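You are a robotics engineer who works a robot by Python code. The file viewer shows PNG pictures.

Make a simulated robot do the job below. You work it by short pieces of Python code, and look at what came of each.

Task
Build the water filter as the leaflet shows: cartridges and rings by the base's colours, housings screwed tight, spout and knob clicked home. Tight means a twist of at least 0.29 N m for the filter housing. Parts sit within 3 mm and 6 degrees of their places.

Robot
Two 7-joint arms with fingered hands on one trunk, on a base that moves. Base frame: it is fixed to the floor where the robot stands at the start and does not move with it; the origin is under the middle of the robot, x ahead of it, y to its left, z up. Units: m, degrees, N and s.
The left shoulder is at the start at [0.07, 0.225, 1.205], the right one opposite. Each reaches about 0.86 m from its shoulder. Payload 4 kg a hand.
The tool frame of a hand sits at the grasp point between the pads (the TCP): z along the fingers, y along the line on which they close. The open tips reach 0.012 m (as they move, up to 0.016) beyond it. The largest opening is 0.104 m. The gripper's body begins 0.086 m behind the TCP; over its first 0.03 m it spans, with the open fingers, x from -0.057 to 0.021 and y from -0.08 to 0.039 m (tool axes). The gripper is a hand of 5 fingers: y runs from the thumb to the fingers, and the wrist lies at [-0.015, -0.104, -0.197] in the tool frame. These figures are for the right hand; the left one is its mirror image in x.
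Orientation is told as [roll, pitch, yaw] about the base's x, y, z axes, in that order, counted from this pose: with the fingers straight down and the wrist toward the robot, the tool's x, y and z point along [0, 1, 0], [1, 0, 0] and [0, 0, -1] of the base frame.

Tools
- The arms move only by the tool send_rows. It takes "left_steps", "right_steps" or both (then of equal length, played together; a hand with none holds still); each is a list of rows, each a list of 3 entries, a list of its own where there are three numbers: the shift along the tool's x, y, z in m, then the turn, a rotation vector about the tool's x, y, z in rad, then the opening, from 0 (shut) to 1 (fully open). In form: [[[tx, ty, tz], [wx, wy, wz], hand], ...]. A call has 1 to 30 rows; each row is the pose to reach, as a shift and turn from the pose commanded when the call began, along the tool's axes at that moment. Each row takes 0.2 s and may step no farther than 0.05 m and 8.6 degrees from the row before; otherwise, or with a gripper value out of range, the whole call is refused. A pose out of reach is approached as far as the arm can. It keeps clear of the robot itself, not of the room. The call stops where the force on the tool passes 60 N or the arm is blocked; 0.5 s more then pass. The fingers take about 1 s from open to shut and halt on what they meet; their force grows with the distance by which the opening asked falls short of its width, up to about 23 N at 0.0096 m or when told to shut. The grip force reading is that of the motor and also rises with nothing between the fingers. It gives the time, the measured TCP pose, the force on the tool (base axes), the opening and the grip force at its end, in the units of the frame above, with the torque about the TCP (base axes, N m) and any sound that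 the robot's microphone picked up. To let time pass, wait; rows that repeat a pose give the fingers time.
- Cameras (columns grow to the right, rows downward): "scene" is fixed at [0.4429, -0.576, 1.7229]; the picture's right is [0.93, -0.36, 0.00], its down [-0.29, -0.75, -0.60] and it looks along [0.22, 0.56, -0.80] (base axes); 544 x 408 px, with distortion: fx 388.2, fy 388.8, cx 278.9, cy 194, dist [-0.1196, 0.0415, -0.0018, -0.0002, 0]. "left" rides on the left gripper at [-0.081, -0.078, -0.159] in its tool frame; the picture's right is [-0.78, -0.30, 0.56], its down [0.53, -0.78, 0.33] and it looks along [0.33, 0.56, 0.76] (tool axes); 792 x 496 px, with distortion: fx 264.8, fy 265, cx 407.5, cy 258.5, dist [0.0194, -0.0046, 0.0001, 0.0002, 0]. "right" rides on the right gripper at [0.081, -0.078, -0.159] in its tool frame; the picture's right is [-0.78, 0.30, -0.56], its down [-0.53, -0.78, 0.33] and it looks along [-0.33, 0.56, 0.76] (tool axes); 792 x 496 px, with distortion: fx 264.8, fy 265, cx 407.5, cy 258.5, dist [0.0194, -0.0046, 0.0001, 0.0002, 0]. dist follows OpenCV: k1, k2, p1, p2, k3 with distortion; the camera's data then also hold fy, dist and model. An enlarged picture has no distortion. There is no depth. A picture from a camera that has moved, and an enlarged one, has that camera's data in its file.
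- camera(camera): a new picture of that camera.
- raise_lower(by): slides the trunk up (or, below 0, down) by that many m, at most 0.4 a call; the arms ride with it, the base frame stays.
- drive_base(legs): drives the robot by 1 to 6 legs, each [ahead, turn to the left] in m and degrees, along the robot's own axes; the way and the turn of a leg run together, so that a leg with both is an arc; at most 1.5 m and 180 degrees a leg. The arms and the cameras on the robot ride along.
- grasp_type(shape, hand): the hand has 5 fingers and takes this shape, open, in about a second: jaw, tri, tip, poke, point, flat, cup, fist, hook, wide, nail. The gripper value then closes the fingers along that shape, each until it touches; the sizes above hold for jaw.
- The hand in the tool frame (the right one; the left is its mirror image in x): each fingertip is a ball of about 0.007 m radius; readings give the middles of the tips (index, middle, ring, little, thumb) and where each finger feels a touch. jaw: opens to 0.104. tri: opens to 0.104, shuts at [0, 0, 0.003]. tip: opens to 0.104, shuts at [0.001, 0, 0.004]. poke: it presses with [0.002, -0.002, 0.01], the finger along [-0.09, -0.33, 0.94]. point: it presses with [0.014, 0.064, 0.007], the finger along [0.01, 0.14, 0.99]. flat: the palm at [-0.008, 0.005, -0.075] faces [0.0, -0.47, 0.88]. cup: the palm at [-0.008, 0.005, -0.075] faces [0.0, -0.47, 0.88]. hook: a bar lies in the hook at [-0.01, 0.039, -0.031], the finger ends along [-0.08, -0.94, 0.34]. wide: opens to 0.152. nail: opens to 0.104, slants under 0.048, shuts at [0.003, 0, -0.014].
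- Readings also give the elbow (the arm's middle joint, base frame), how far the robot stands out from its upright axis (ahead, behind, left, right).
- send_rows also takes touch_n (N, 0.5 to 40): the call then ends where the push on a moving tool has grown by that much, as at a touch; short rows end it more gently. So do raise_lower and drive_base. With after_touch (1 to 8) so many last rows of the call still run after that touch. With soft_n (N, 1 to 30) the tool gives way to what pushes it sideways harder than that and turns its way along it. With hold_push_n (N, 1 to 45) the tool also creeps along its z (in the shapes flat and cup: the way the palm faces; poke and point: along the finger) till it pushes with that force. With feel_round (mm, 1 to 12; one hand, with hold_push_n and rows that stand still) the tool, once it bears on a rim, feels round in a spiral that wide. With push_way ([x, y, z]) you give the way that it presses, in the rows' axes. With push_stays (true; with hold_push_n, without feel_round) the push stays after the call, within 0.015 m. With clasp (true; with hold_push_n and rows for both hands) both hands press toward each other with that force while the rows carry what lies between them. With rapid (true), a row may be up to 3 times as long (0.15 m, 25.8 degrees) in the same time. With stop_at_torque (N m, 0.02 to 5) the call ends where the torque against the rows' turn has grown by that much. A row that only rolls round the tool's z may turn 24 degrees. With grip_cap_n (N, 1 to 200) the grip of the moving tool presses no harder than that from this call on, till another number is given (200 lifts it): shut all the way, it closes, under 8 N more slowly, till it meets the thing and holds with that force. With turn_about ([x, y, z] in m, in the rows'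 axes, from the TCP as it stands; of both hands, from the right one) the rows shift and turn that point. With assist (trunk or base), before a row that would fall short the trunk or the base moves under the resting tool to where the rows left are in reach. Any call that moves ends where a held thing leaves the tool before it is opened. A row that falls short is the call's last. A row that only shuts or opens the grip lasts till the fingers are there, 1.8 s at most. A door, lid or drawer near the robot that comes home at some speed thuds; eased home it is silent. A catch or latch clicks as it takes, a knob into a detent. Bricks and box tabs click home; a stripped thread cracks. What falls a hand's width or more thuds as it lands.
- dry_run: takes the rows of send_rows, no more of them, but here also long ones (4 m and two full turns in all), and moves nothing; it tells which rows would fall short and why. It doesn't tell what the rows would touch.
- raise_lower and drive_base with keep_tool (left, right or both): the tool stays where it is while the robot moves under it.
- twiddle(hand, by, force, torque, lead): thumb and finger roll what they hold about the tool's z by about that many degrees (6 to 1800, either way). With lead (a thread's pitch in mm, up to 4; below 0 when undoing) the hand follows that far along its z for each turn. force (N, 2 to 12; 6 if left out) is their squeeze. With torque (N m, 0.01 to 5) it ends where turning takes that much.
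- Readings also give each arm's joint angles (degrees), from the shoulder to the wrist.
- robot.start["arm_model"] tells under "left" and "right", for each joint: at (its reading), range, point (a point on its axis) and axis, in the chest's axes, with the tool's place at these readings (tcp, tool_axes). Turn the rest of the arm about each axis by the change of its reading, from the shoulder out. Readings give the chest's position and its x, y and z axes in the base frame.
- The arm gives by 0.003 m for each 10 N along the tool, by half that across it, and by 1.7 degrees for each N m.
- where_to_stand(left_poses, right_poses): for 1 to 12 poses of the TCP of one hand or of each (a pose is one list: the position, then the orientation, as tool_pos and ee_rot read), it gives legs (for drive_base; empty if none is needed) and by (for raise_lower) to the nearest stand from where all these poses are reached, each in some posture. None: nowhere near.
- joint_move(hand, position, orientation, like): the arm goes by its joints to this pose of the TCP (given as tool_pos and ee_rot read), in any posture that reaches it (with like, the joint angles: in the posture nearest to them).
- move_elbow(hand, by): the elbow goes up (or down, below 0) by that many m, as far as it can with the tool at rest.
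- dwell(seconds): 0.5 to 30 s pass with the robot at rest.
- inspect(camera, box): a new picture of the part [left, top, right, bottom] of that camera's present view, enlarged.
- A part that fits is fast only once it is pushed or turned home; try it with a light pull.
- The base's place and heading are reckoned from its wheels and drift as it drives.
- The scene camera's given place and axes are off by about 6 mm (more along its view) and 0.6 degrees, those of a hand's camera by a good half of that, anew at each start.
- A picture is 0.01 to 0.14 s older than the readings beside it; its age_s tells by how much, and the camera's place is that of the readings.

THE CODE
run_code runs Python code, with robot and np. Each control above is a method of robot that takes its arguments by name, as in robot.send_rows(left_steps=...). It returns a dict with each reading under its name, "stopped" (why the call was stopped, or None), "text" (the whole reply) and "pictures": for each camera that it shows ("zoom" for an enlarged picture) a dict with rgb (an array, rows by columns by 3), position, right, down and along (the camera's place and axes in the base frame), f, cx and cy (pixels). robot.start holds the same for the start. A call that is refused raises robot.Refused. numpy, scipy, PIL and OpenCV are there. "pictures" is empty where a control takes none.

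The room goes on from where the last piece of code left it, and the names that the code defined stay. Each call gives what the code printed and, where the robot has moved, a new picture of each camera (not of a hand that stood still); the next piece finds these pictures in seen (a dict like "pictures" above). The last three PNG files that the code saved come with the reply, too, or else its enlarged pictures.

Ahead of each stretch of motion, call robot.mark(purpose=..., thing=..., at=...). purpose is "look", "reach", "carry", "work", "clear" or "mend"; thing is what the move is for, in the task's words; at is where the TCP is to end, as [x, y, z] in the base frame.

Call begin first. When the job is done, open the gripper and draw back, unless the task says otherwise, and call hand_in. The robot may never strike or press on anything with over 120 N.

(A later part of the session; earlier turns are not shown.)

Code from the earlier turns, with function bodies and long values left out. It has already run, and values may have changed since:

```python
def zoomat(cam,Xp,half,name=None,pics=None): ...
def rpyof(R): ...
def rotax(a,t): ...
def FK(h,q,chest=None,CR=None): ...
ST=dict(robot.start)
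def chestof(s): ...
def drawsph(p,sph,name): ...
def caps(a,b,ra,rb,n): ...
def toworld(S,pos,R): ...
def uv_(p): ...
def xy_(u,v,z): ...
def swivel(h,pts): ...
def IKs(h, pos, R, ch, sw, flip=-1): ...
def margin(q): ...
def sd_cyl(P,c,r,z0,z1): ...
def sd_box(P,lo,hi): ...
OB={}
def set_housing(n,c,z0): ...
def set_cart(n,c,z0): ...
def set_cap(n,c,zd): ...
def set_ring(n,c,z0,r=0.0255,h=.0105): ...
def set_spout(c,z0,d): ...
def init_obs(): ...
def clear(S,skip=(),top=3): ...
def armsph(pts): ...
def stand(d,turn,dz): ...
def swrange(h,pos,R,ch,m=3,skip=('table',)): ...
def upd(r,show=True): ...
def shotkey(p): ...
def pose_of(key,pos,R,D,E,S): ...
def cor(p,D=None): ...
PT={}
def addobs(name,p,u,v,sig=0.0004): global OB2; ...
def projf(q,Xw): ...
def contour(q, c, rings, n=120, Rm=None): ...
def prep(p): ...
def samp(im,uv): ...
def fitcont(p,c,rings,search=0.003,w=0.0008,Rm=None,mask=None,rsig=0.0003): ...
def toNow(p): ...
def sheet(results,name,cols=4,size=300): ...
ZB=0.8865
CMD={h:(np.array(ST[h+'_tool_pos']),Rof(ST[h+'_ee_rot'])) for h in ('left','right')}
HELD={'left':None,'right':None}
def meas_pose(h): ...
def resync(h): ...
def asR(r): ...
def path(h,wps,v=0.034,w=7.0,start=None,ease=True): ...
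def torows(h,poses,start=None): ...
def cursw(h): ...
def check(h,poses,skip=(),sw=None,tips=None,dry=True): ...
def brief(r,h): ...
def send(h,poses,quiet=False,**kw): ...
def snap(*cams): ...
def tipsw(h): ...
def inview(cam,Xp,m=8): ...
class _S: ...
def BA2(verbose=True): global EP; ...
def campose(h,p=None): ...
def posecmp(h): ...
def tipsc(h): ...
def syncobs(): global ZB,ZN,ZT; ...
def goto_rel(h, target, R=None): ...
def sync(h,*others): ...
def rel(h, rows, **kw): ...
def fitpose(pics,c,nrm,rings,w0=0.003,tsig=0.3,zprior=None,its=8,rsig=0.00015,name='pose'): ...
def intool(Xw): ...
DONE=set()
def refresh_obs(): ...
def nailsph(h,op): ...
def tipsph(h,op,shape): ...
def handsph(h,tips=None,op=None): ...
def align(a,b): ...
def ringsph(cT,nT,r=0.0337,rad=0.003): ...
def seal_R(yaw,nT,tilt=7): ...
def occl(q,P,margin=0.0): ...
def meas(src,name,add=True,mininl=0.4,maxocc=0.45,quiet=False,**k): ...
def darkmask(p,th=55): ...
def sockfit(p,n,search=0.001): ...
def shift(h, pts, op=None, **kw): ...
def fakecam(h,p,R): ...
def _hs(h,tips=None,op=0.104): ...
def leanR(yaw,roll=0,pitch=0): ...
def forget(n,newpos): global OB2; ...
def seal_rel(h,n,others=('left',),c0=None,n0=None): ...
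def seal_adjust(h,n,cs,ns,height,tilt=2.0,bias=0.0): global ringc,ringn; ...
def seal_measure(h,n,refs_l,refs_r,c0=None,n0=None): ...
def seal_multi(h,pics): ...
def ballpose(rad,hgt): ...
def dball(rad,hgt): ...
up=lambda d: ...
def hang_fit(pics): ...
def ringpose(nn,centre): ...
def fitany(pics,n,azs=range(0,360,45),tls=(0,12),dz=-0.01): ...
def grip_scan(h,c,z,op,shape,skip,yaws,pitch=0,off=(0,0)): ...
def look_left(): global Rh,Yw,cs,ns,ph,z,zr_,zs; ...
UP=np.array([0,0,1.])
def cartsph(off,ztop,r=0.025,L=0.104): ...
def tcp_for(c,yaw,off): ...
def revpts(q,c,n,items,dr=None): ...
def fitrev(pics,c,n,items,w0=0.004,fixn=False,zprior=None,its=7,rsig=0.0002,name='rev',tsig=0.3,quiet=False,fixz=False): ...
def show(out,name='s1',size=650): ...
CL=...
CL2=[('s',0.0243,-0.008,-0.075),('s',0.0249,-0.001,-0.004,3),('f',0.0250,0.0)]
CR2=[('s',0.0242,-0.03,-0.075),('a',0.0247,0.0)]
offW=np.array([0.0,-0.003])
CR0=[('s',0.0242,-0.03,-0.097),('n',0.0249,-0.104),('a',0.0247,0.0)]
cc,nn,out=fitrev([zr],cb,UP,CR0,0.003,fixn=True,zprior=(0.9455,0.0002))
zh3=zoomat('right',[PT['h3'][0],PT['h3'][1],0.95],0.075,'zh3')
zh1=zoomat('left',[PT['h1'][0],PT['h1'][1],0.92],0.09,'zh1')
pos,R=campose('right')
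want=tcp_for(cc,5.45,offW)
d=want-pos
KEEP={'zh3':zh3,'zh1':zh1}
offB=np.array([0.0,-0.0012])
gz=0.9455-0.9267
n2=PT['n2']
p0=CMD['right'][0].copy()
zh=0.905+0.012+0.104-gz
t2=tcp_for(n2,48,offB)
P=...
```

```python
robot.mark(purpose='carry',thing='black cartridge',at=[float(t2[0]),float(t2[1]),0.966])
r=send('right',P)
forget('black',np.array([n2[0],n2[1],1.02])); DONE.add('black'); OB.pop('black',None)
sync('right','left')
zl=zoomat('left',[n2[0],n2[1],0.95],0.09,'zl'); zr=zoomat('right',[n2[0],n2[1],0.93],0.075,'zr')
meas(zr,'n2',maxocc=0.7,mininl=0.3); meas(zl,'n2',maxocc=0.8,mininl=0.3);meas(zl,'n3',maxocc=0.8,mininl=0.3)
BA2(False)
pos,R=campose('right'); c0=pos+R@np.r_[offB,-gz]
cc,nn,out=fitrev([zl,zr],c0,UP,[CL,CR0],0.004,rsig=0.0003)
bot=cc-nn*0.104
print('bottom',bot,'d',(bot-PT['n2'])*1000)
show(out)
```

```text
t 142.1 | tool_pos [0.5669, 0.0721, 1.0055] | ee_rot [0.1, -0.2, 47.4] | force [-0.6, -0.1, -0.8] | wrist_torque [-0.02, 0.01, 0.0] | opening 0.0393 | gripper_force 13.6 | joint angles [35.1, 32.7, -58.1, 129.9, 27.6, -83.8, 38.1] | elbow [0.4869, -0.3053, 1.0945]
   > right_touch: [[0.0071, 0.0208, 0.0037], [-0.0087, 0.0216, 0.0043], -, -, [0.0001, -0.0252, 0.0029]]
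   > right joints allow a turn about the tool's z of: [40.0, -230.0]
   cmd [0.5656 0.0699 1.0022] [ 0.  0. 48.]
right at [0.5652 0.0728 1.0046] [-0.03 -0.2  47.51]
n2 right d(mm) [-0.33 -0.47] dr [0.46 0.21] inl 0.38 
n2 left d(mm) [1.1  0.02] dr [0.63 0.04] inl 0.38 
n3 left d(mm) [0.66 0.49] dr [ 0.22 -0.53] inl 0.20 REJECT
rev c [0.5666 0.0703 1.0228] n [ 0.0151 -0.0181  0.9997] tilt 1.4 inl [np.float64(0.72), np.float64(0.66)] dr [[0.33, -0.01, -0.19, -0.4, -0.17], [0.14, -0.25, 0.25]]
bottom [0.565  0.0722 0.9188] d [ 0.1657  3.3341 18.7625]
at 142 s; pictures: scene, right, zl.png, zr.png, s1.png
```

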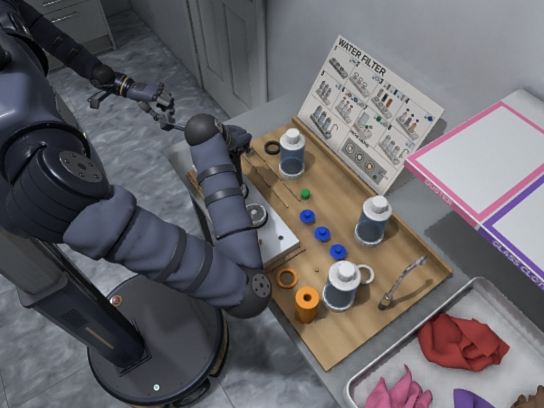

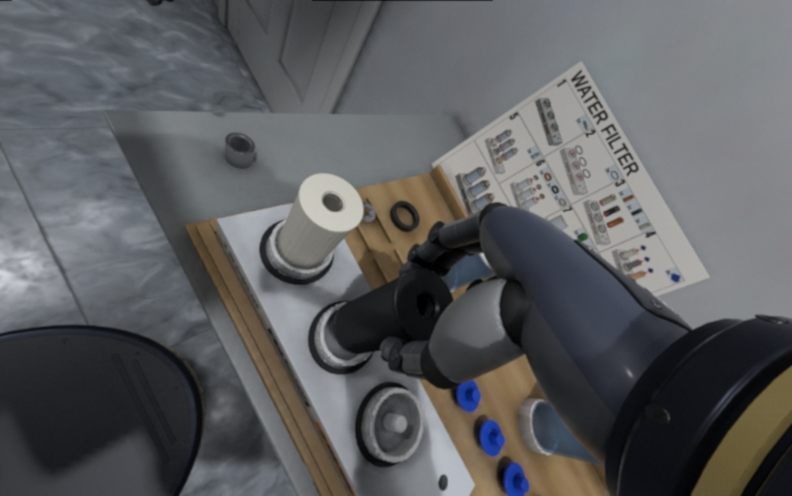

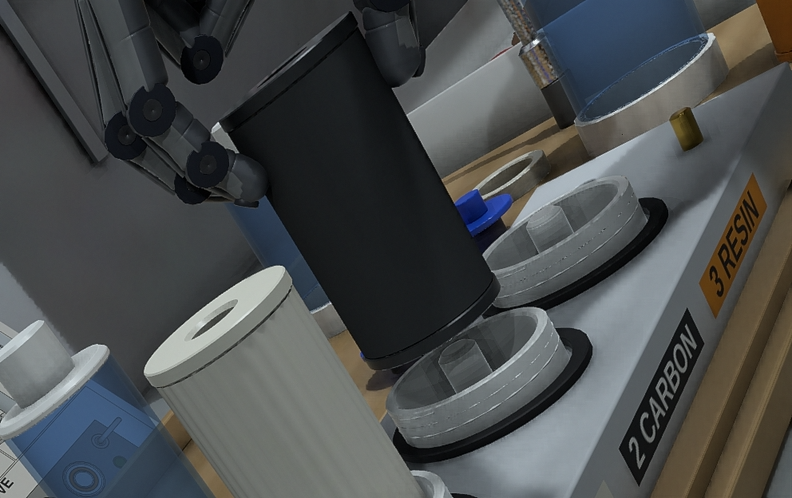

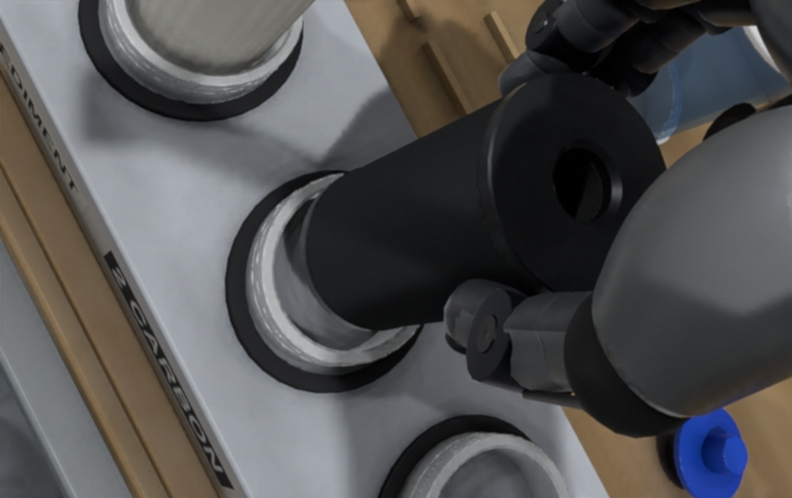

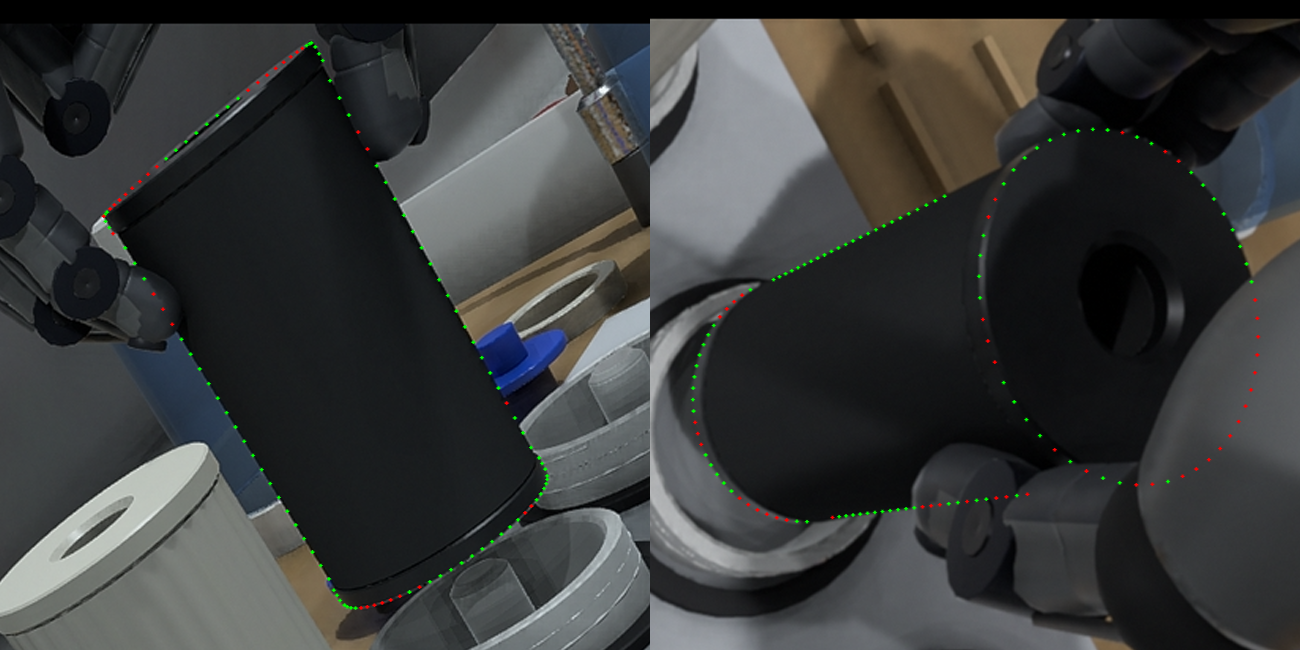

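```python
d=PT['n2']-bot; d[2]=0; d[0]-=0.0003
steps=[d+[0,0,-0.005]]+[d+[0,0,-z] for z in (0.010,0.015,0.020,0.025,0.030,0.035,0.039,0.043)]
z0=CMD['right'][0][2]
r=shift('right',steps,touch_n=4)
print('went down',z0-CMD['right'][0][2])
snap('left')
zl=zoomat('left',[n2[0],n2[1],0.93],0.09,'zl'); zr=zoomat('right',[n2[0],n2[1],0.92],0.075,'zr')
cc,nn,out=fitrev([zl,zr],[n2[0],n2[1],0.985],UP,[CL2,CR2],0.002,rsig=0.0003)
```

```text
STOPPED: stopped in row 9 (right hand): the force on the tool changed by as much as was asked; the commanded pose now lies on the row's line, as far along as the tool got
t 144.7 | tool_pos [0.5657, 0.0701, 0.9678] | ee_rot [0.1, -0.3, 47.4] | force [-1.5, -0.3, -0.8] | wrist_torque [-0.01, 0.02, 0.01] | opening 0.0393 | gripper_force 14.0 | joint angles [30.9, 34.2, -59.8, 126.8, 23.6, -77.3, 37.0] | elbow [0.4718, -0.3147, 1.0864]
   > right_touch: [[0.0068, 0.0215, 0.0052], [-0.0087, 0.0221, 0.0044], -, -, [0.0001, -0.025, 0.0024]]
   > right joints allow a turn about the tool's z of: [70.0, -230.0]
   > stopped in row 9 (right hand): the force on the tool changed by as much as was asked; the commanded pose now lies on the row's line, as far along as the tool got
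right at [0.567  0.0707 0.9678] [ 0.04 -0.34 47.46]
went down 0.036808576658571845
rev c [0.5666 0.0683 0.984 ] n [ 0.0161 -0.0218  0.9996] tilt 1.6 inl [np.float64(0.7), np.float64(0.62)] dr [[-0.02, -0.27, -0.15], [-0.13, 0.0]]
at 145 s; pictures: scene, right, zl.png, zr.png
```

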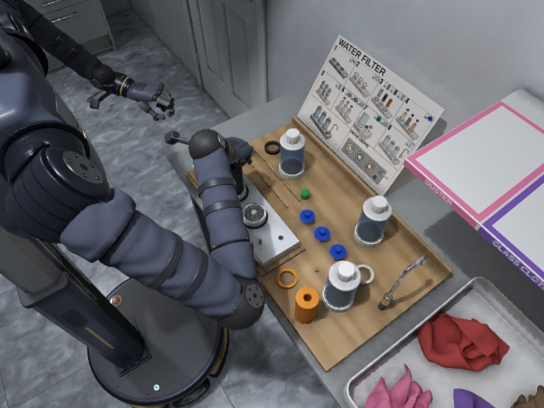

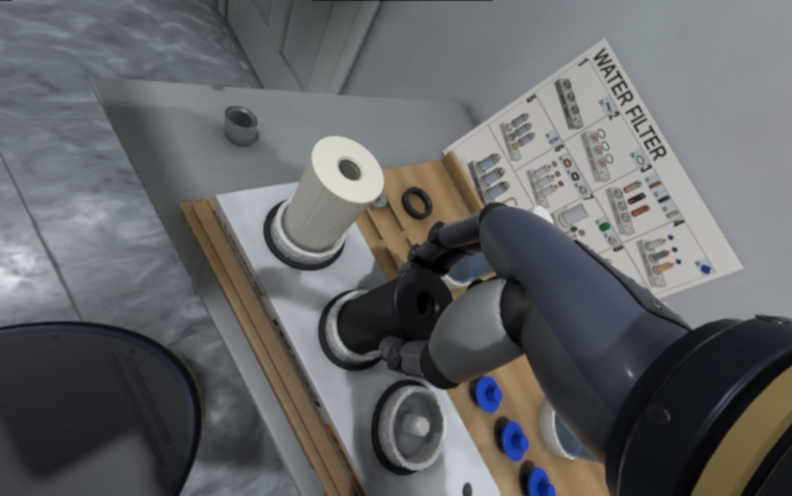

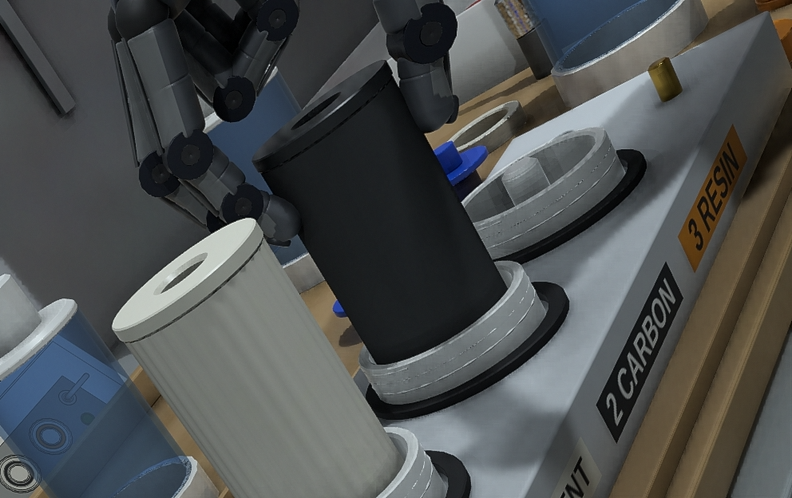

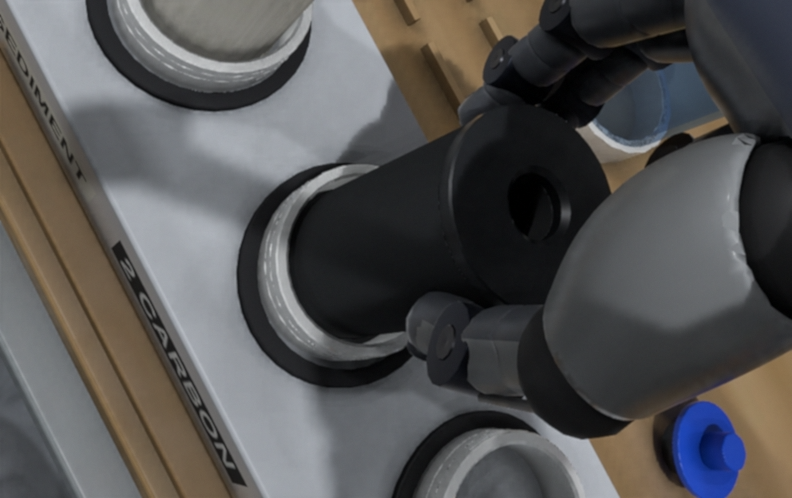

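```python
set_cart('black',PT['n2'],ZB); HELD['right']=None
HO=[('a',0.035,-0.0305),('s',0.0345,-0.036,-0.13),('n',0.038,-0.155)]
ch3,_,out=fitrev([KEEP['zh3']],PT['h3'],UP,HO,0.003,fixn=True,zprior=(0.9966,0.001),rsig=0.0006)
HOL=[('s',0.0175,-0.003,-0.028,8),('f',0.035,-0.0305),('s',0.0345,-0.036,-0.13),('n',0.038,-0.155),('s',0.038,-0.137,-0.153,6)]
ch1,_,out1=fitrev([KEEP['zh1']],PT['h1'],UP,HOL,0.003,fixn=True,zprior=(0.9966,0.001),rsig=0.0006)
show(out+out1)
p0=CMD['right'][0].copy(); co=PT['orange']; offW=np.array([0.0,-0.002])
to=tcp_for(co,112,offW)
P=[(p0,CMD['right'][1],0.66)]+path('right',[([p0[0],p0[1],1.005],48,0.66),([p0[0]+0.004,p0[1]-0.04,1.03],56,0.66),([0.59,-0.2,1.03],100,0.66),([to[0]-0.004,to[1]+0.008,0.99],112,0.66),([to[0],to[1],0.928],112,0.66)],v=0.034)
P=[(p,R,0.66) for p,R,o in P]
check('right',P,skip=('orange',))
```

```text
rev c [ 0.7037 -0.2948  0.9973] n [0. 0. 1.] tilt 0.0 inl [np.float64(0.78)] dr [[-0.0, 0.39, -0.28]]
rev c [0.7489 0.116  0.9983] n [0. 0. 1.] tilt 0.0 inl [np.float64(0.76)] dr [[0.06, -0.07, 0.12, -0.4, -0.41]]
18 rows; clearance: [('hand', 'black', 0.007, 0, 32), ('hand', 'h3', 0.0145, 17, 43), ('hand', 'white', 0.043, 0, 23), ('hand', 's2', 0.0578, 0, 39), ('hand', 'ro', 0.0694, 17, 39), ('hand', 'table', 0.075, 17, 39)]
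end q [   1.   47.    9.   90.   83. -105.  -98.]
dry: every row is in reach
right fingertips at the last pose, as now bent (base frame): [[0.596, -0.284, 0.923], [0.612, -0.276, 0.923], [0.639, -0.299, 0.993], [0.651, -0.296, 0.996], [0.625, -0.333, 0.924]]
at 145 s; pictures: scene, s1.png
```

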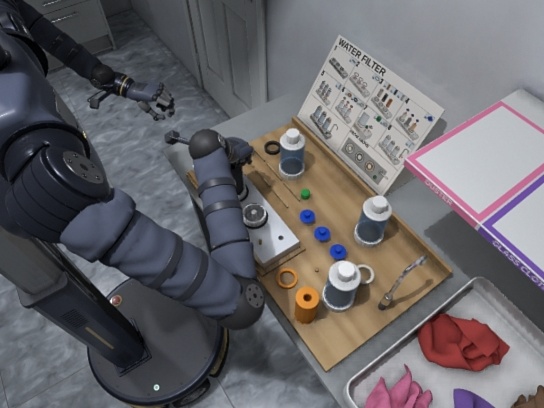

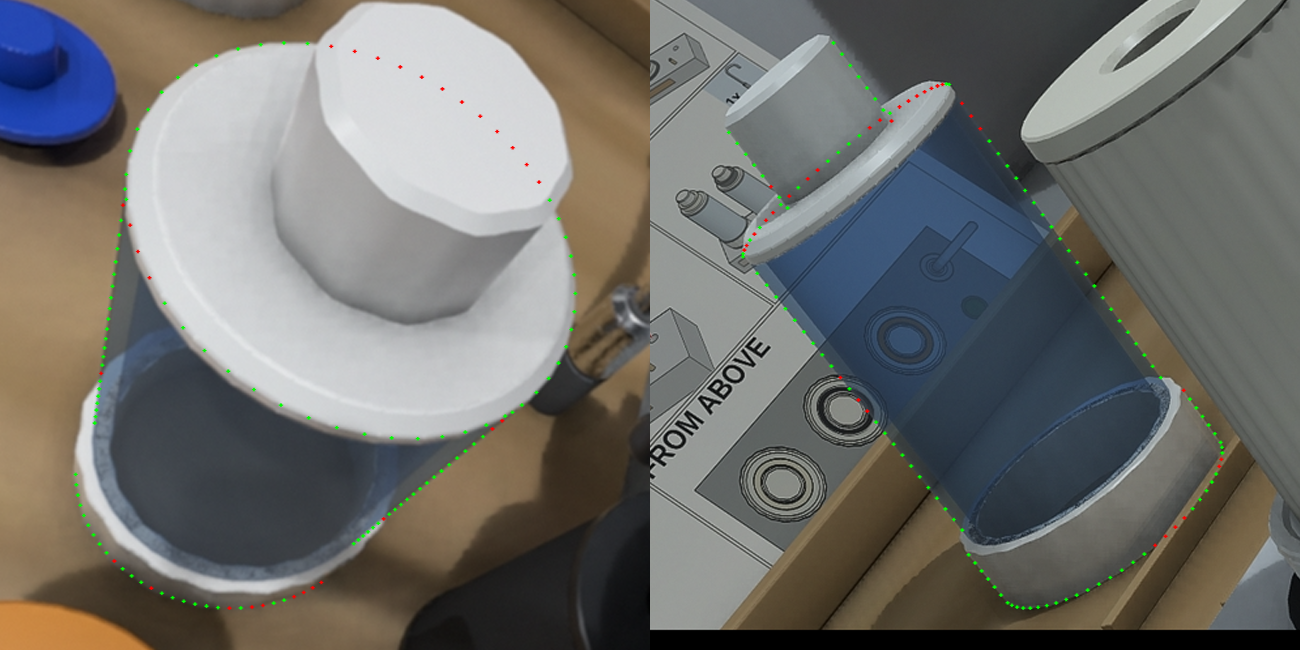

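```python
robot.mark(purpose='clear',thing='black cartridge',at=[float(p0[0]),float(p0[1]),1.02])
send('right',P[:1],quiet=True)
robot.mark(purpose='reach',thing='orange cartridge',at=[float(to[0]),float(to[1]),0.928])
r=send('right',P[1:])
sync('right','left')
zr=zoomat('right',[co[0],co[1],0.91],0.075,'zr')
cc,nn,out=fitrev([zr],co,UP,CR0,0.003,fixn=True,zprior=(0.9455,0.0002))
pos,R=campose('right'); print(R.T@(cc-pos))
```

```text
t 150.1 | tool_pos [0.6137, -0.3044, 0.9261] | ee_rot [0.0, -0.2, 112.1] | force [-0.3, 0.1, -0.5] | wrist_torque [0.0, 0.03, -0.01] | opening 0.0705 | gripper_force 0.1 | joint angles [20.1, 76.7, -43.1, 89.1, 116.2, -72.7, -104.0] | elbow [0.3958, -0.487, 1.2424]
   > right joints allow a turn about the tool's z of: [60.0, -110.0]
   cmd [ 0.6128 -0.3028  0.928 ] [  0.   0. 112.]
right at [ 0.6129 -0.3038  0.9253] [ -0.16  -0.28 112.15]
rev c [ 0.613  -0.304   0.9451] n [0. 0. 1.] tilt 0.0 inl [np.float64(0.88)] dr [[0.04, -0.37, 0.06]]
[-0.     -0.0001 -0.0198]
at 150 s; pictures: scene, right, zr.png
```

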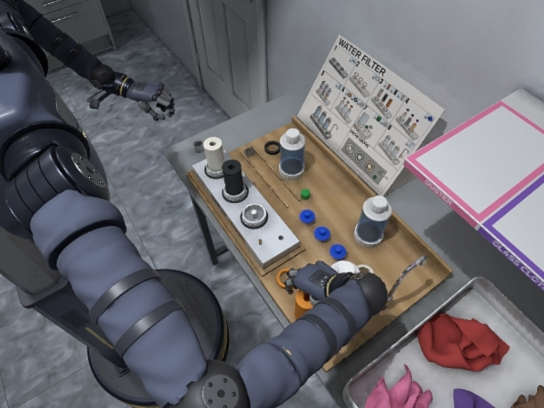

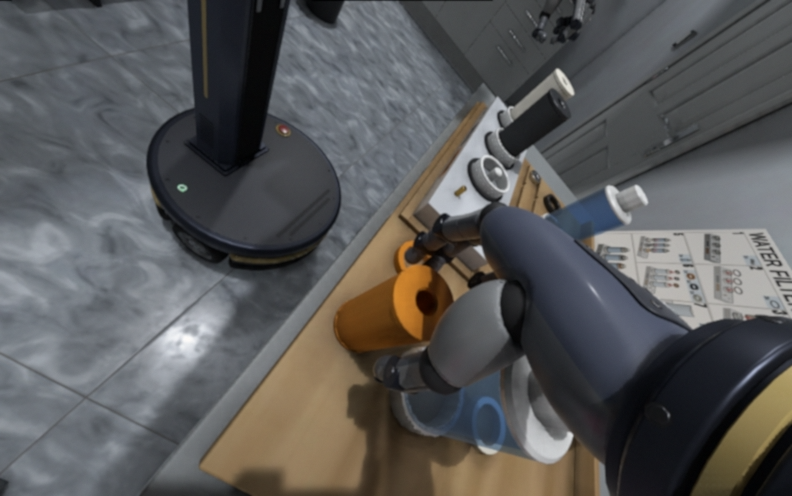

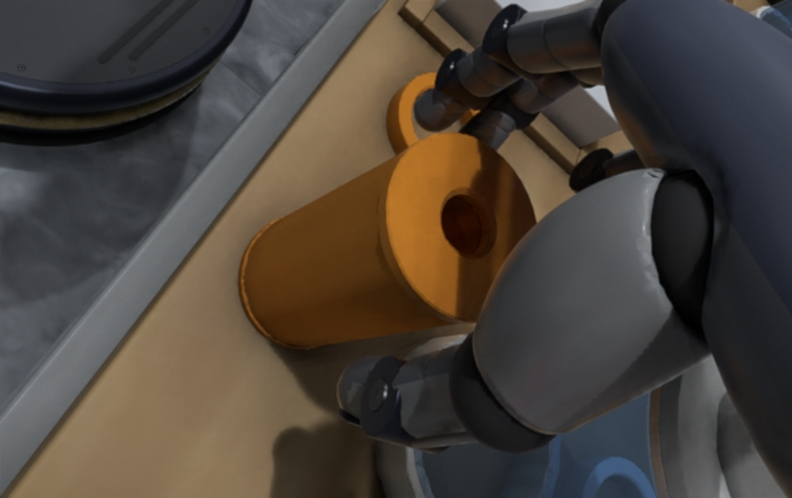

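```python
r=rel('right',[[[0,0.0012,0],[0,0,0],0.3]],grip_cap_n=14)
tch=[t for t in ST['right_touch'] if t]; assert len(tch)>=3 and 0.036<ST['right_opening']<0.046
offO=np.array([0.0,(tch[-1][1]+0.0245+(tch[0][1]+tch[1][1])/2-0.0234)/2]); print(offO)
gz=0.9455-CMD['right'][0][2]
HELD['right']=cartsph(offO,-gz); n3=PT['n3']
p0=CMD['right'][0].copy(); t3=tcp_for(n3,70,offO); zh=0.905+0.012+0.104-gz
P=path('right',[([p0[0]-0.002,p0[1],0.96],112,0.3),([0.603,-0.26,1.008],106,0.3),([0.593,-0.13,1.022],84,0.3),([t3[0],t3[1]-0.012,zh+0.012],71,0.3),([t3[0],t3[1],zh],70,0.3)],v=0.034)
check('right',P,skip=('orange',))
```

```text
t 150.7 | tool_pos [0.6145, -0.3051, 0.9264] | ee_rot [0.0, -0.1, 112.1] | force [-0.7, 0.2, 0.9] | wrist_torque [0.03, 0.04, -0.03] | opening 0.0451 | gripper_force 2.4 | joint angles [20.0, 76.9, -43.1, 89.4, 116.3, -72.4, -103.9] | elbow [0.3918, -0.487, 1.2433]
   > right_touch: [[0.0074, 0.0221, 0.0039], [-0.0074, 0.0218, 0.0047], -, -, [-0.0002, -0.026, 0.0045]]
   > right joints allow a turn about the tool's z of: [60.0, -110.0]
right at [ 0.6124 -0.3042  0.9264] [ -0.16  -0.15 112.15]
[ 0.     -0.0015]
12 rows; clearance: [('held', 'table', -0.0024, 0, 5), ('held', 's3', 0.0009, 11, 5), ('hand', 'h3', 0.0201, 0, 43), ('held', 'base', 0.0259, 11, 5), ('held', 'h3', 0.0285, 0, 5), ('held', 'stem', 0.0305, 8, 5)]
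end q [  81.   62. -106.  128.   59.  -39.   19.]
dry: every row is in reach
right fingertips at the last pose, as now bent (base frame): [[0.59, 0.002, 0.997], [0.607, -0.004, 0.996], [0.611, -0.041, 1.057], [0.621, -0.046, 1.063], [0.578, -0.057, 0.998]]
at 151 s; pictures: scene, right
```

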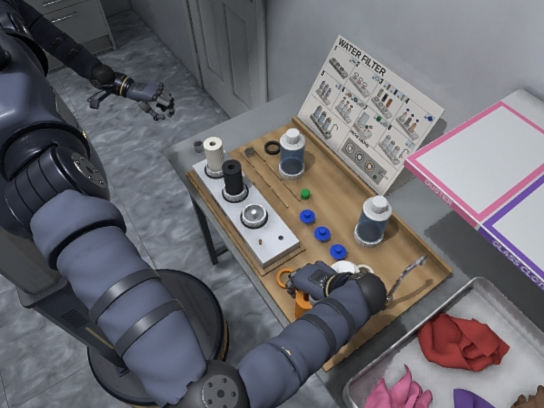

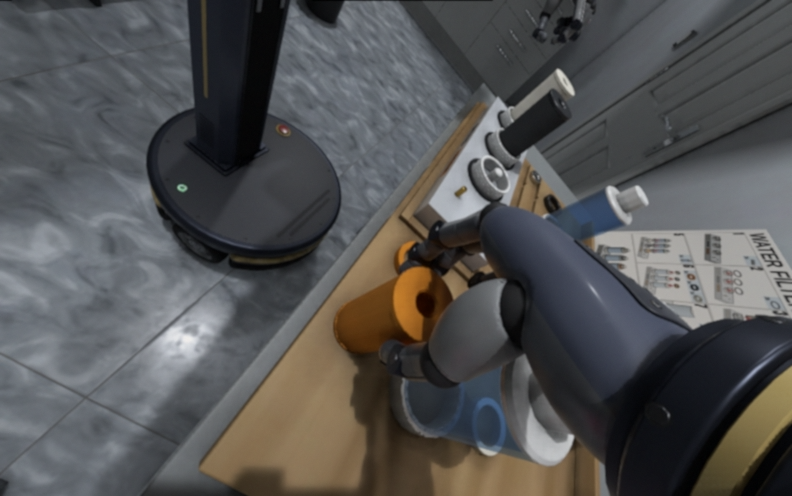

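```python
r=robot.camera(camera='right'); print({k:v for k,v in r.items() if 'right' in k and ('force' in k or 'open' in k)})
if r.get('right_gripper_force',0)>12 or 'right_gripper_force' not in r:
    robot.mark(purpose='carry',thing='orange cartridge',at=[float(t3[0]),float(t3[1]),0.966])
    if 'right_gripper_force' not in r: P=[(CMD['right'][0],CMD['right'][1],0.3)]+P
    r=send('right',P)
    forget('orange',np.array([n3[0],n3[1],1.02])); DONE.add('orange'); OB.pop('orange',None)
    sync('right','left')
    zl=zoomat('left',[n3[0],n3[1],0.95],0.09,'zl'); zr=zoomat('right',[n3[0],n3[1],0.93],0.075,'zr')
    meas(zr,'n3',maxocc=0.7,mininl=0.3); meas(zl,'n3',maxocc=0.9,mininl=0.3)
    BA2(False)
    pos,R=campose('right'); c0=pos+R@np.r_[offO,-gz]
    cc,nn,out=fitrev([zl,zr],c0,UP,[CL,CR0],0.004,rsig=0.0003)
    bot=cc-nn*0.104
    print('bottom',bot,'d',(bot-PT['n3'])*1000)
    show(out)
```

```text
{}
t 153.8 | tool_pos [0.5911, -0.0271, 1.0012] | ee_rot [0.5, 0.3, 70.3] | force [-0.2, -0.6, -1.3] | wrist_torque [0.0, 0.0, 0.02] | opening 0.0392 | gripper_force 14.0 | joint angles [33.8, 56.4, -50.5, 127.2, 60.8, -61.0, 1.4] | elbow [0.4558, -0.4158, 1.1666]
   > right_touch: [[0.0083, 0.0203, 0.004], [-0.0069, 0.0224, 0.0038], -, -, [-0.0011, -0.0273, 0.0036]]
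   > right joints allow a turn about the tool's z of: [80.0, -200.0]
   cmd [ 0.588  -0.0272  1.0019] [ 0.  0. 70.]
right at [ 0.5898 -0.0257  1.0013] [ 0.35  0.17 70.36]
n3 right d(mm) [0.05 1.45] dr [0.53 0.55] inl 0.38 
n3 left d(mm) [ 1.05 -0.82] dr [1.03 0.36] inl 0.26 REJECT
rev c [ 0.5912 -0.0283  1.0196] n [0.017  0.0042 0.9998] tilt 1.0 inl [np.float64(0.69), np.float64(0.76)] dr [[0.39, -0.07, -0.19, 0.36, 0.06], [0.19, -0.51, 0.0]]
bottom [ 0.5895 -0.0287  0.9156] d [ 1.9955 -0.2148 15.7211]
at 154 s; pictures: scene, right, zl.png, zr.png, s1.png
```

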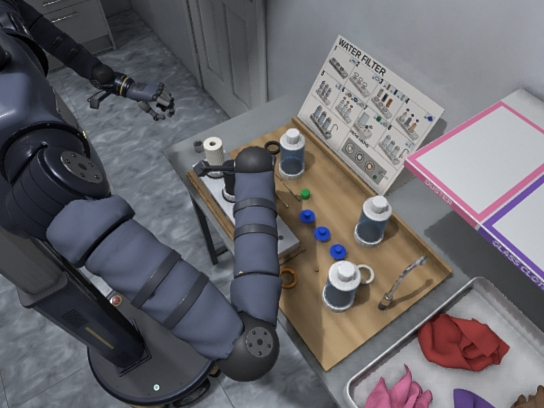

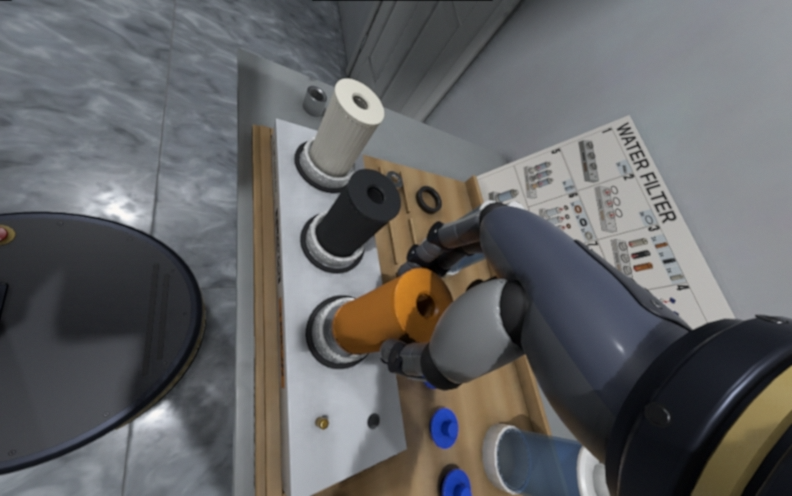

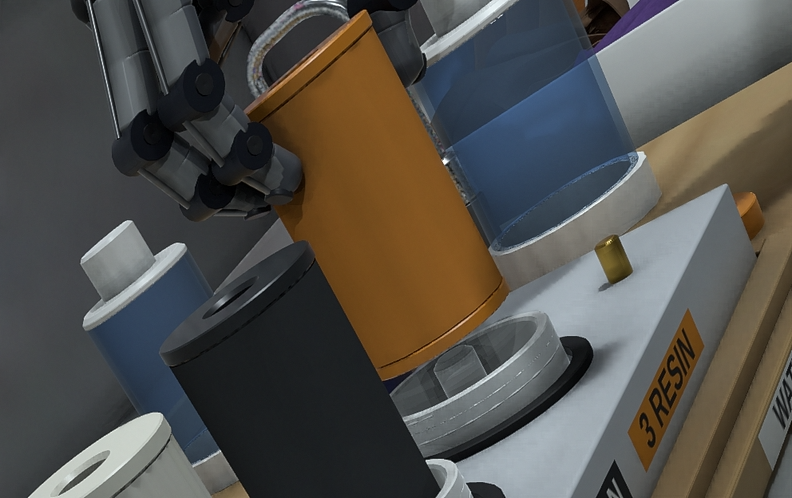

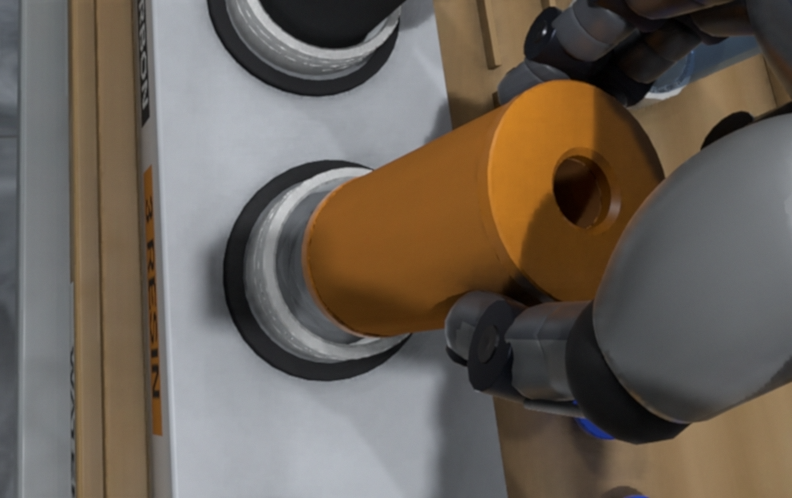

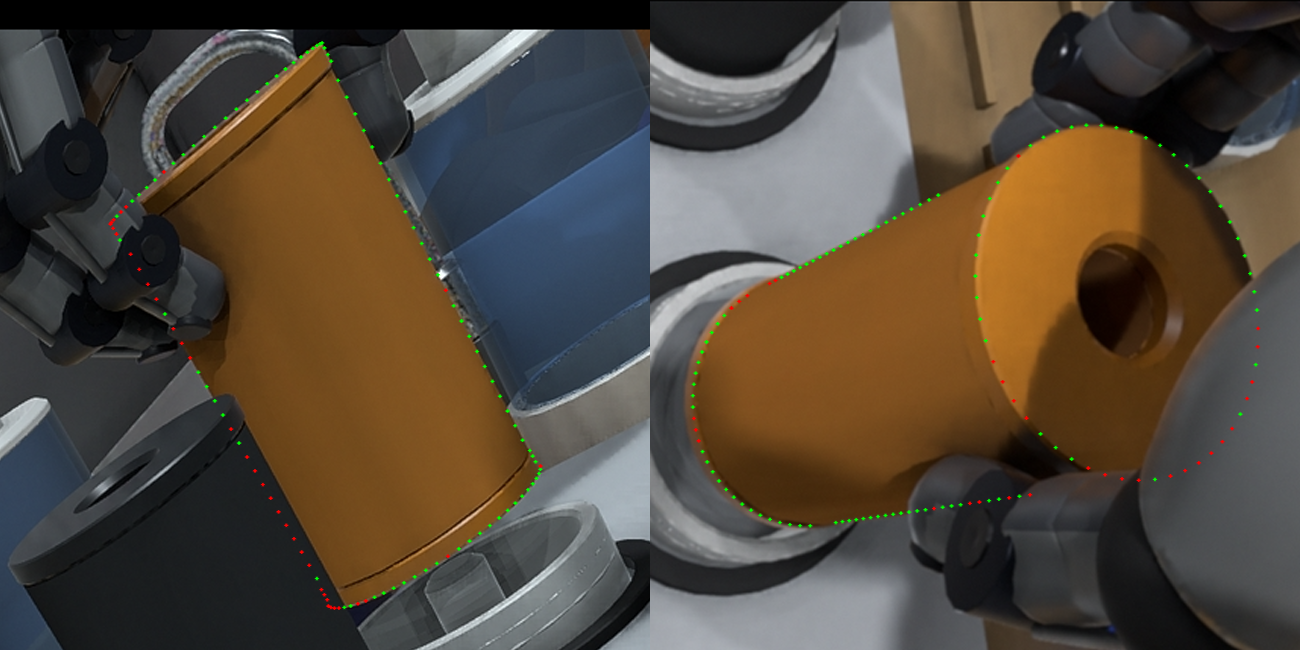

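```python
d=np.array([-0.0016,0.0002,0])
steps=[d+[0,0,-0.005]]+[d+[0,0,-z] for z in (0.010,0.015,0.020,0.025,0.030,0.034,0.037,0.040)]
z0=CMD['right'][0][2]
r=shift('right',steps,touch_n=4)
print('went down',z0-CMD['right'][0][2])
snap('left')
zl=zoomat('left',[n3[0],n3[1],0.93],0.09,'zl'); zr=zoomat('right',[n3[0],n3[1],0.92],0.075,'zr')
cc,nn,out=fitrev([zl,zr],[n3[0],n3[1],0.985],UP,[CL2,CR2],0.002,rsig=0.0003)
```

```text
STOPPED: stopped in row 9 (right hand): the force on the tool changed by as much as was asked; the commanded pose now lies on the row's line, as far along as the tool got
t 156.2 | tool_pos [0.5886, -0.0262, 0.967] | ee_rot [0.2, 0.1, 70.2] | force [0.1, 0.2, 0.1] | wrist_torque [0.0, -0.01, 0.0] | opening 0.039 | gripper_force 13.6 | joint angles [30.0, 55.3, -52.4, 124.6, 56.6, -56.9, 0.1] | elbow [0.4469, -0.4125, 1.1536]
   > right_touch: [[0.0076, 0.0208, 0.0038], [-0.0077, 0.0213, 0.0042], -, -, [-0.0004, -0.0273, 0.0032]]
   > right joints allow a turn about the tool's z of: [110.0, -200.0]
   > stopped in row 9 (right hand): the force on the tool changed by as much as was asked; the commanded pose now lies on the row's line, as far along as the tool got
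right at [ 0.5869 -0.0254  0.9655] [ 0.15  0.06 70.19]
went down 0.035765690553681395
rev c [ 0.5873 -0.0278  0.9855] n [ 0.0041 -0.0001  1.    ] tilt 0.2 inl [np.float64(0.75), np.float64(0.76)] dr [[-1.16, 0.2, -0.14], [0.0, -0.14]]
at 156 s; pictures: scene, right, zl.png, zr.png
```

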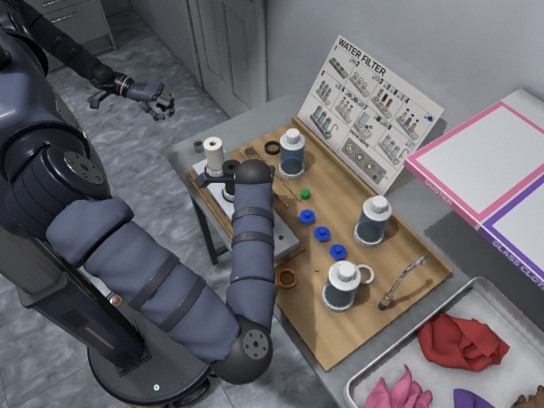

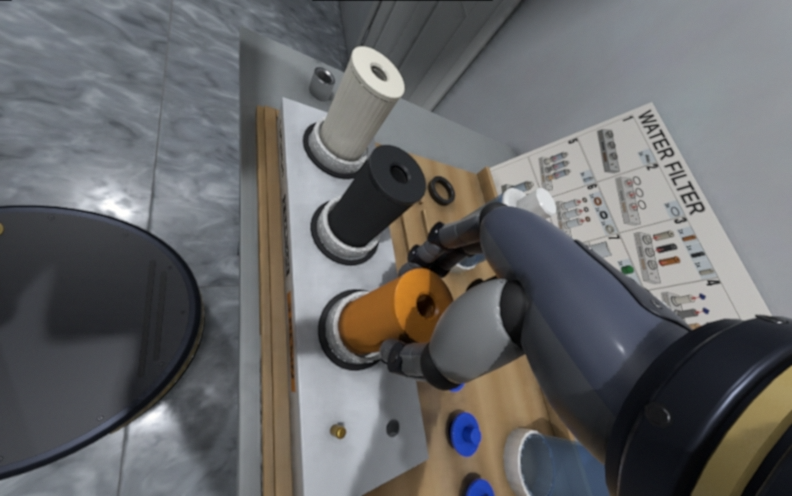

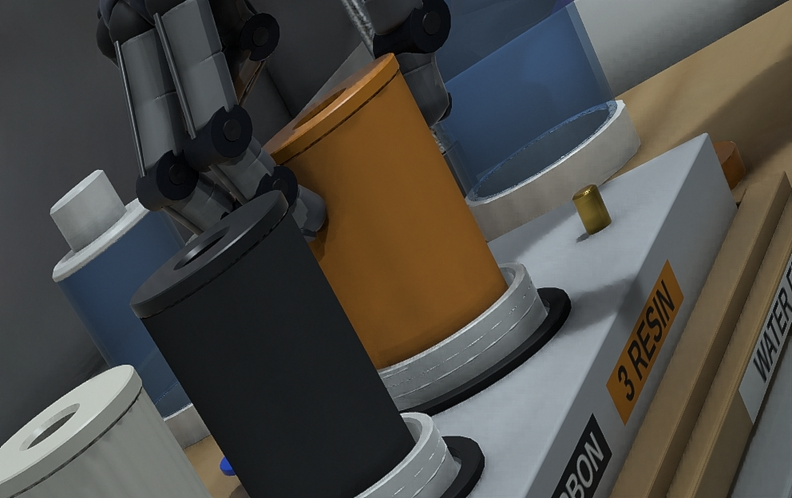

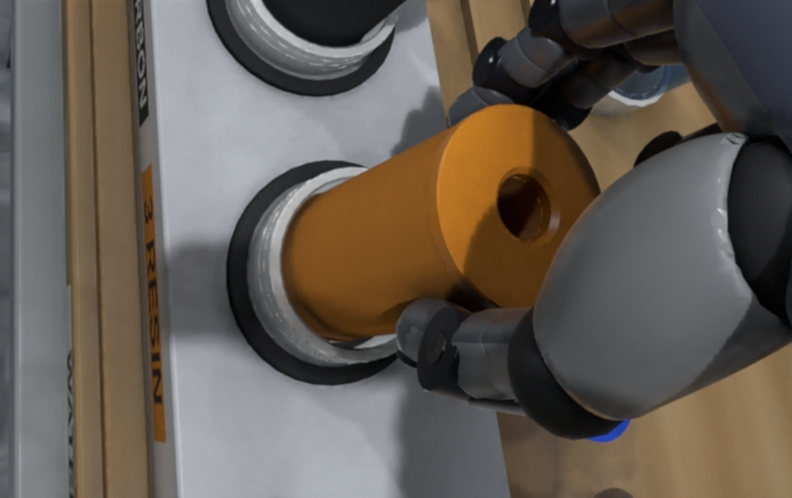

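```python
set_cart('orange',PT['n3'],ZB+0.001); HELD['right']=None
for n in ['1','2','3']:
    print('cap',n); grip_scan('right',PT['d'+n],0.873,0.036,'tri',('cap'+n,'table'),range(15,121,15))
z2=zoomat('right',PT['d2']+[0,0,0.004],0.035,'z2')
```

```text
cap 1
  15 [(0.0291, 'base', 30), (0.0324, 'cap2', 39)] sw (0, 120) (0.0622, 'orange')
  30 [(0.0304, 'base', 30), (0.035, 'cap2', 32)] sw (0, 120) (0.0804, 'orange')
  45 [(0.0285, 'cap2', 32), (0.0339, 'base', 30)] sw (0, 120) (0.0969, 'h3')
  60 [(0.0224, 'cap2', 32), (0.034, 'knob', 24)] sw (0, 120) (0.0819, 'h3')
  75 [(0.0174, 'cap2', 32), (0.034, 'knob', 38)] sw (0, 120) (0.0698, 'h3')
  90 [(0.0141, 'cap2', 32), (0.0326, 'knob', 38)] sw (0, 120) (0.0637, 'h3')
  105 [(0.0132, 'cap2', 32), (0.0336, 'knob', 39)] sw (0, 120) (0.0616, 'h2')
  120 [(0.0147, 'cap2', 32), (0.0368, 'knob', 39)] sw (0, 120) (0.0486, 'h2')
cap 2
  15 [(0.0275, 'h2', 45), (0.0298, 'base', 30)] sw (0, 120) (0.0951, 'h3')
  30 [(0.0241, 'h2', 45), (0.0291, 'cap1', 25)] sw (0, 120) (0.0776, 'h3')
  45 [(0.023, 'cap1', 25), (0.0271, 'h2', 45)] sw (0, 120) (0.0595, 'h3')
  60 [(0.0178, 'cap1', 25), (0.0224, 'cap3', 32)] sw (0, 120) (0.0457, 'h3')
  75 [(0.0143, 'cap1', 25), (0.0173, 'cap3', 32)] sw (0, 120) (0.0375, 'h3')
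  90 [(0.0131, 'cap1', 25), (0.014, 'cap3', 32)] sw (0, 120) (0.0376, 'h3')
  105 [(0.0131, 'cap3', 32), (0.0141, 'cap1', 39)] sw (0, 120) (0.0396, 'h3')
  120 [(0.0115, 'cap1', 39), (0.0147, 'cap3', 32)] sw (0, 120) (0.0462, 'h2')
cap 3
  15 [(0.0164, 'h2', 36), (0.0222, 'h3', 3)] sw (0, 120) (0.0534, 'h3')
  30 [(0.015, 'h3', 2), (0.0151, 'h2', 36)] sw (0, 120) (0.039, 'h3')
  45 [(0.0069, 'h3', 2), (0.0089, 'h2', 45)] sw (0, 120) (0.0322, 'h3')
  60 [(0.0043, 'h2', 45), (0.0069, 'h3', 2)] sw (0, 120) (0.0308, 'h3')
  75 [(0.0071, 'h2', 45), (0.0144, 'cap2', 25)] sw (0, 120) (0.0308, 'h3')
  90 [(0.0117, 'h2', 6), (0.0132, 'cap2', 25)] sw (0, 120) (0.0327, 'h3')
  105 [(0.0142, 'cap2', 39), (0.0164, 'h2', 5)] sw (0, 120) (0.0292, 'spout')
  120 [(0.0116, 'cap2', 39), (0.0169, 'h2', 5)] sw (10, 120) (0.0353, 'spout')
at 156 s; pictures: z2.png
```

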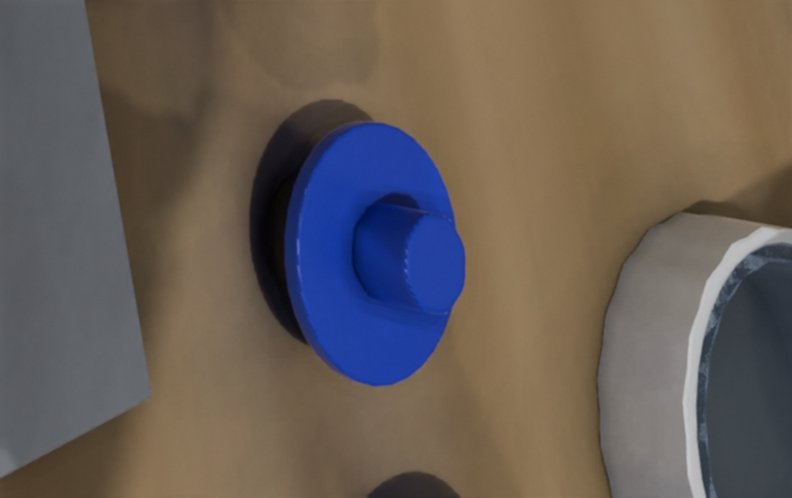

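```python
p0=CMD['right'][0].copy(); offC=np.array([0.0,-0.002]); c1=PT['d1']
tc=tcp_for(c1,50,offC)
Pa=[(p0,CMD['right'][1],0.62)]
Pb=path('right',[([p0[0],p0[1],1.0],70,0.62),([p0[0]+0.035,p0[1]-0.008,1.012],66,0.55),([tc[0]-0.03,tc[1],0.99],55,0.42),([tc[0]-0.003,tc[1],0.93],50,0.36),([tc[0],tc[1],0.876],50,0.36)],v=0.032)
print([round(p[2],2) for p in Pb])
Pb=[(p,R,min(o,0.62) if i>2 else 0.62) for i,(p,R,o) in enumerate(Pb)]
check('right',Pa+Pb,skip=('cap1',))
```

```text
[0.42, 0.62, 0.56, 0.51, 0.47, 0.42, 0.38, 0.36, 0.36, 0.36, 0.36]
12 rows; clearance: [('hand', 'orange', 0.0051, 0, 32), ('hand', 'table', 0.023, 11, 39), ('hand', 'black', 0.0241, 0, 23), ('hand', 'cap2', 0.0278, 11, 32), ('hand', 'knob', 0.0332, 11, 25), ('hand', 'base', 0.0471, 9, 32)]
end q [ 32.  47. -54.  94.  53. -45.   1.]
dry: every row is in reach
right fingertips at the last pose, as now bent (base frame): [[0.736, -0.038, 0.873], [0.75, -0.049, 0.873], [0.743, -0.082, 0.942], [0.751, -0.092, 0.947], [0.706, -0.088, 0.874]]
at 156 s; pictures: scene
```

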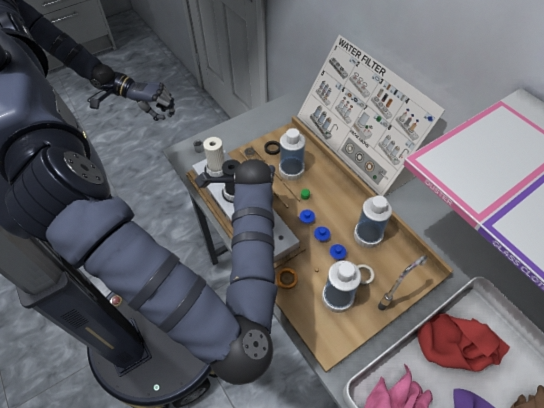

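```python
robot.mark(purpose='clear',thing='orange cartridge',at=[float(p0[0]),float(p0[1]),1.0])
send('right',Pa,quiet=True)
robot.mark(purpose='reach',thing='blue cap for cartridge 1',at=[float(tc[0]),float(tc[1]),0.873])
r=send('right',Pb)
sync('right','left')
CAP=[('a',0.0078,0.0),('s',0.008,-0.003,-0.013,6),('f',0.0211,-0.015),('n',0.0211,-0.018)]
zr=zoomat('right',c1+[0,0,0.008],0.04,'zr')
cc,nn,out=fitrev([zr],[c1[0],c1[1],0.8751],UP,CAP,0.003,fixn=True,zprior=(0.8751,0.0003)); show(out)
pos,R=campose('right'); print(R.T@(cc-pos), ST['right_fingertips'])
```

```text
t 160.3 | tool_pos [0.7245, -0.0603, 0.876] | ee_rot [-0.2, 0.3, 50.0] | force [-0.1, 0.2, -0.5] | wrist_torque [0.03, 0.02, 0.01] | opening 0.0378 | gripper_force 0.0 | joint angles [30.2, 45.8, -50.7, 94.9, 51.5, -46.9, 0.3] | elbow [0.4613, -0.374, 1.1177]
   > right joints allow a turn about the tool's z of: [150.0, -160.0]
   cmd [ 0.7254 -0.0619  0.876 ] [ 0.  0. 50.]
right at [ 0.7237 -0.0597  0.876 ] [-0.19  0.15 49.9 ]
rev c [ 0.7235 -0.0632  0.8749] n [0. 0. 1.] tilt 0.0 inl [np.float64(0.84)] dr [[0.04, -0.05, 0.05, -0.16]]
[-0.0021 -0.0028  0.0011] [[0.0091, 0.0259, 0.0035], [-0.0089, 0.0249, 0.0037], [-0.026, -0.0068, -0.0545], [-0.0362, -0.0078, -0.0625], [0.0001, -0.027, 0.0029]]
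at 160 s; pictures: scene, right, zr.png, s1.png
```

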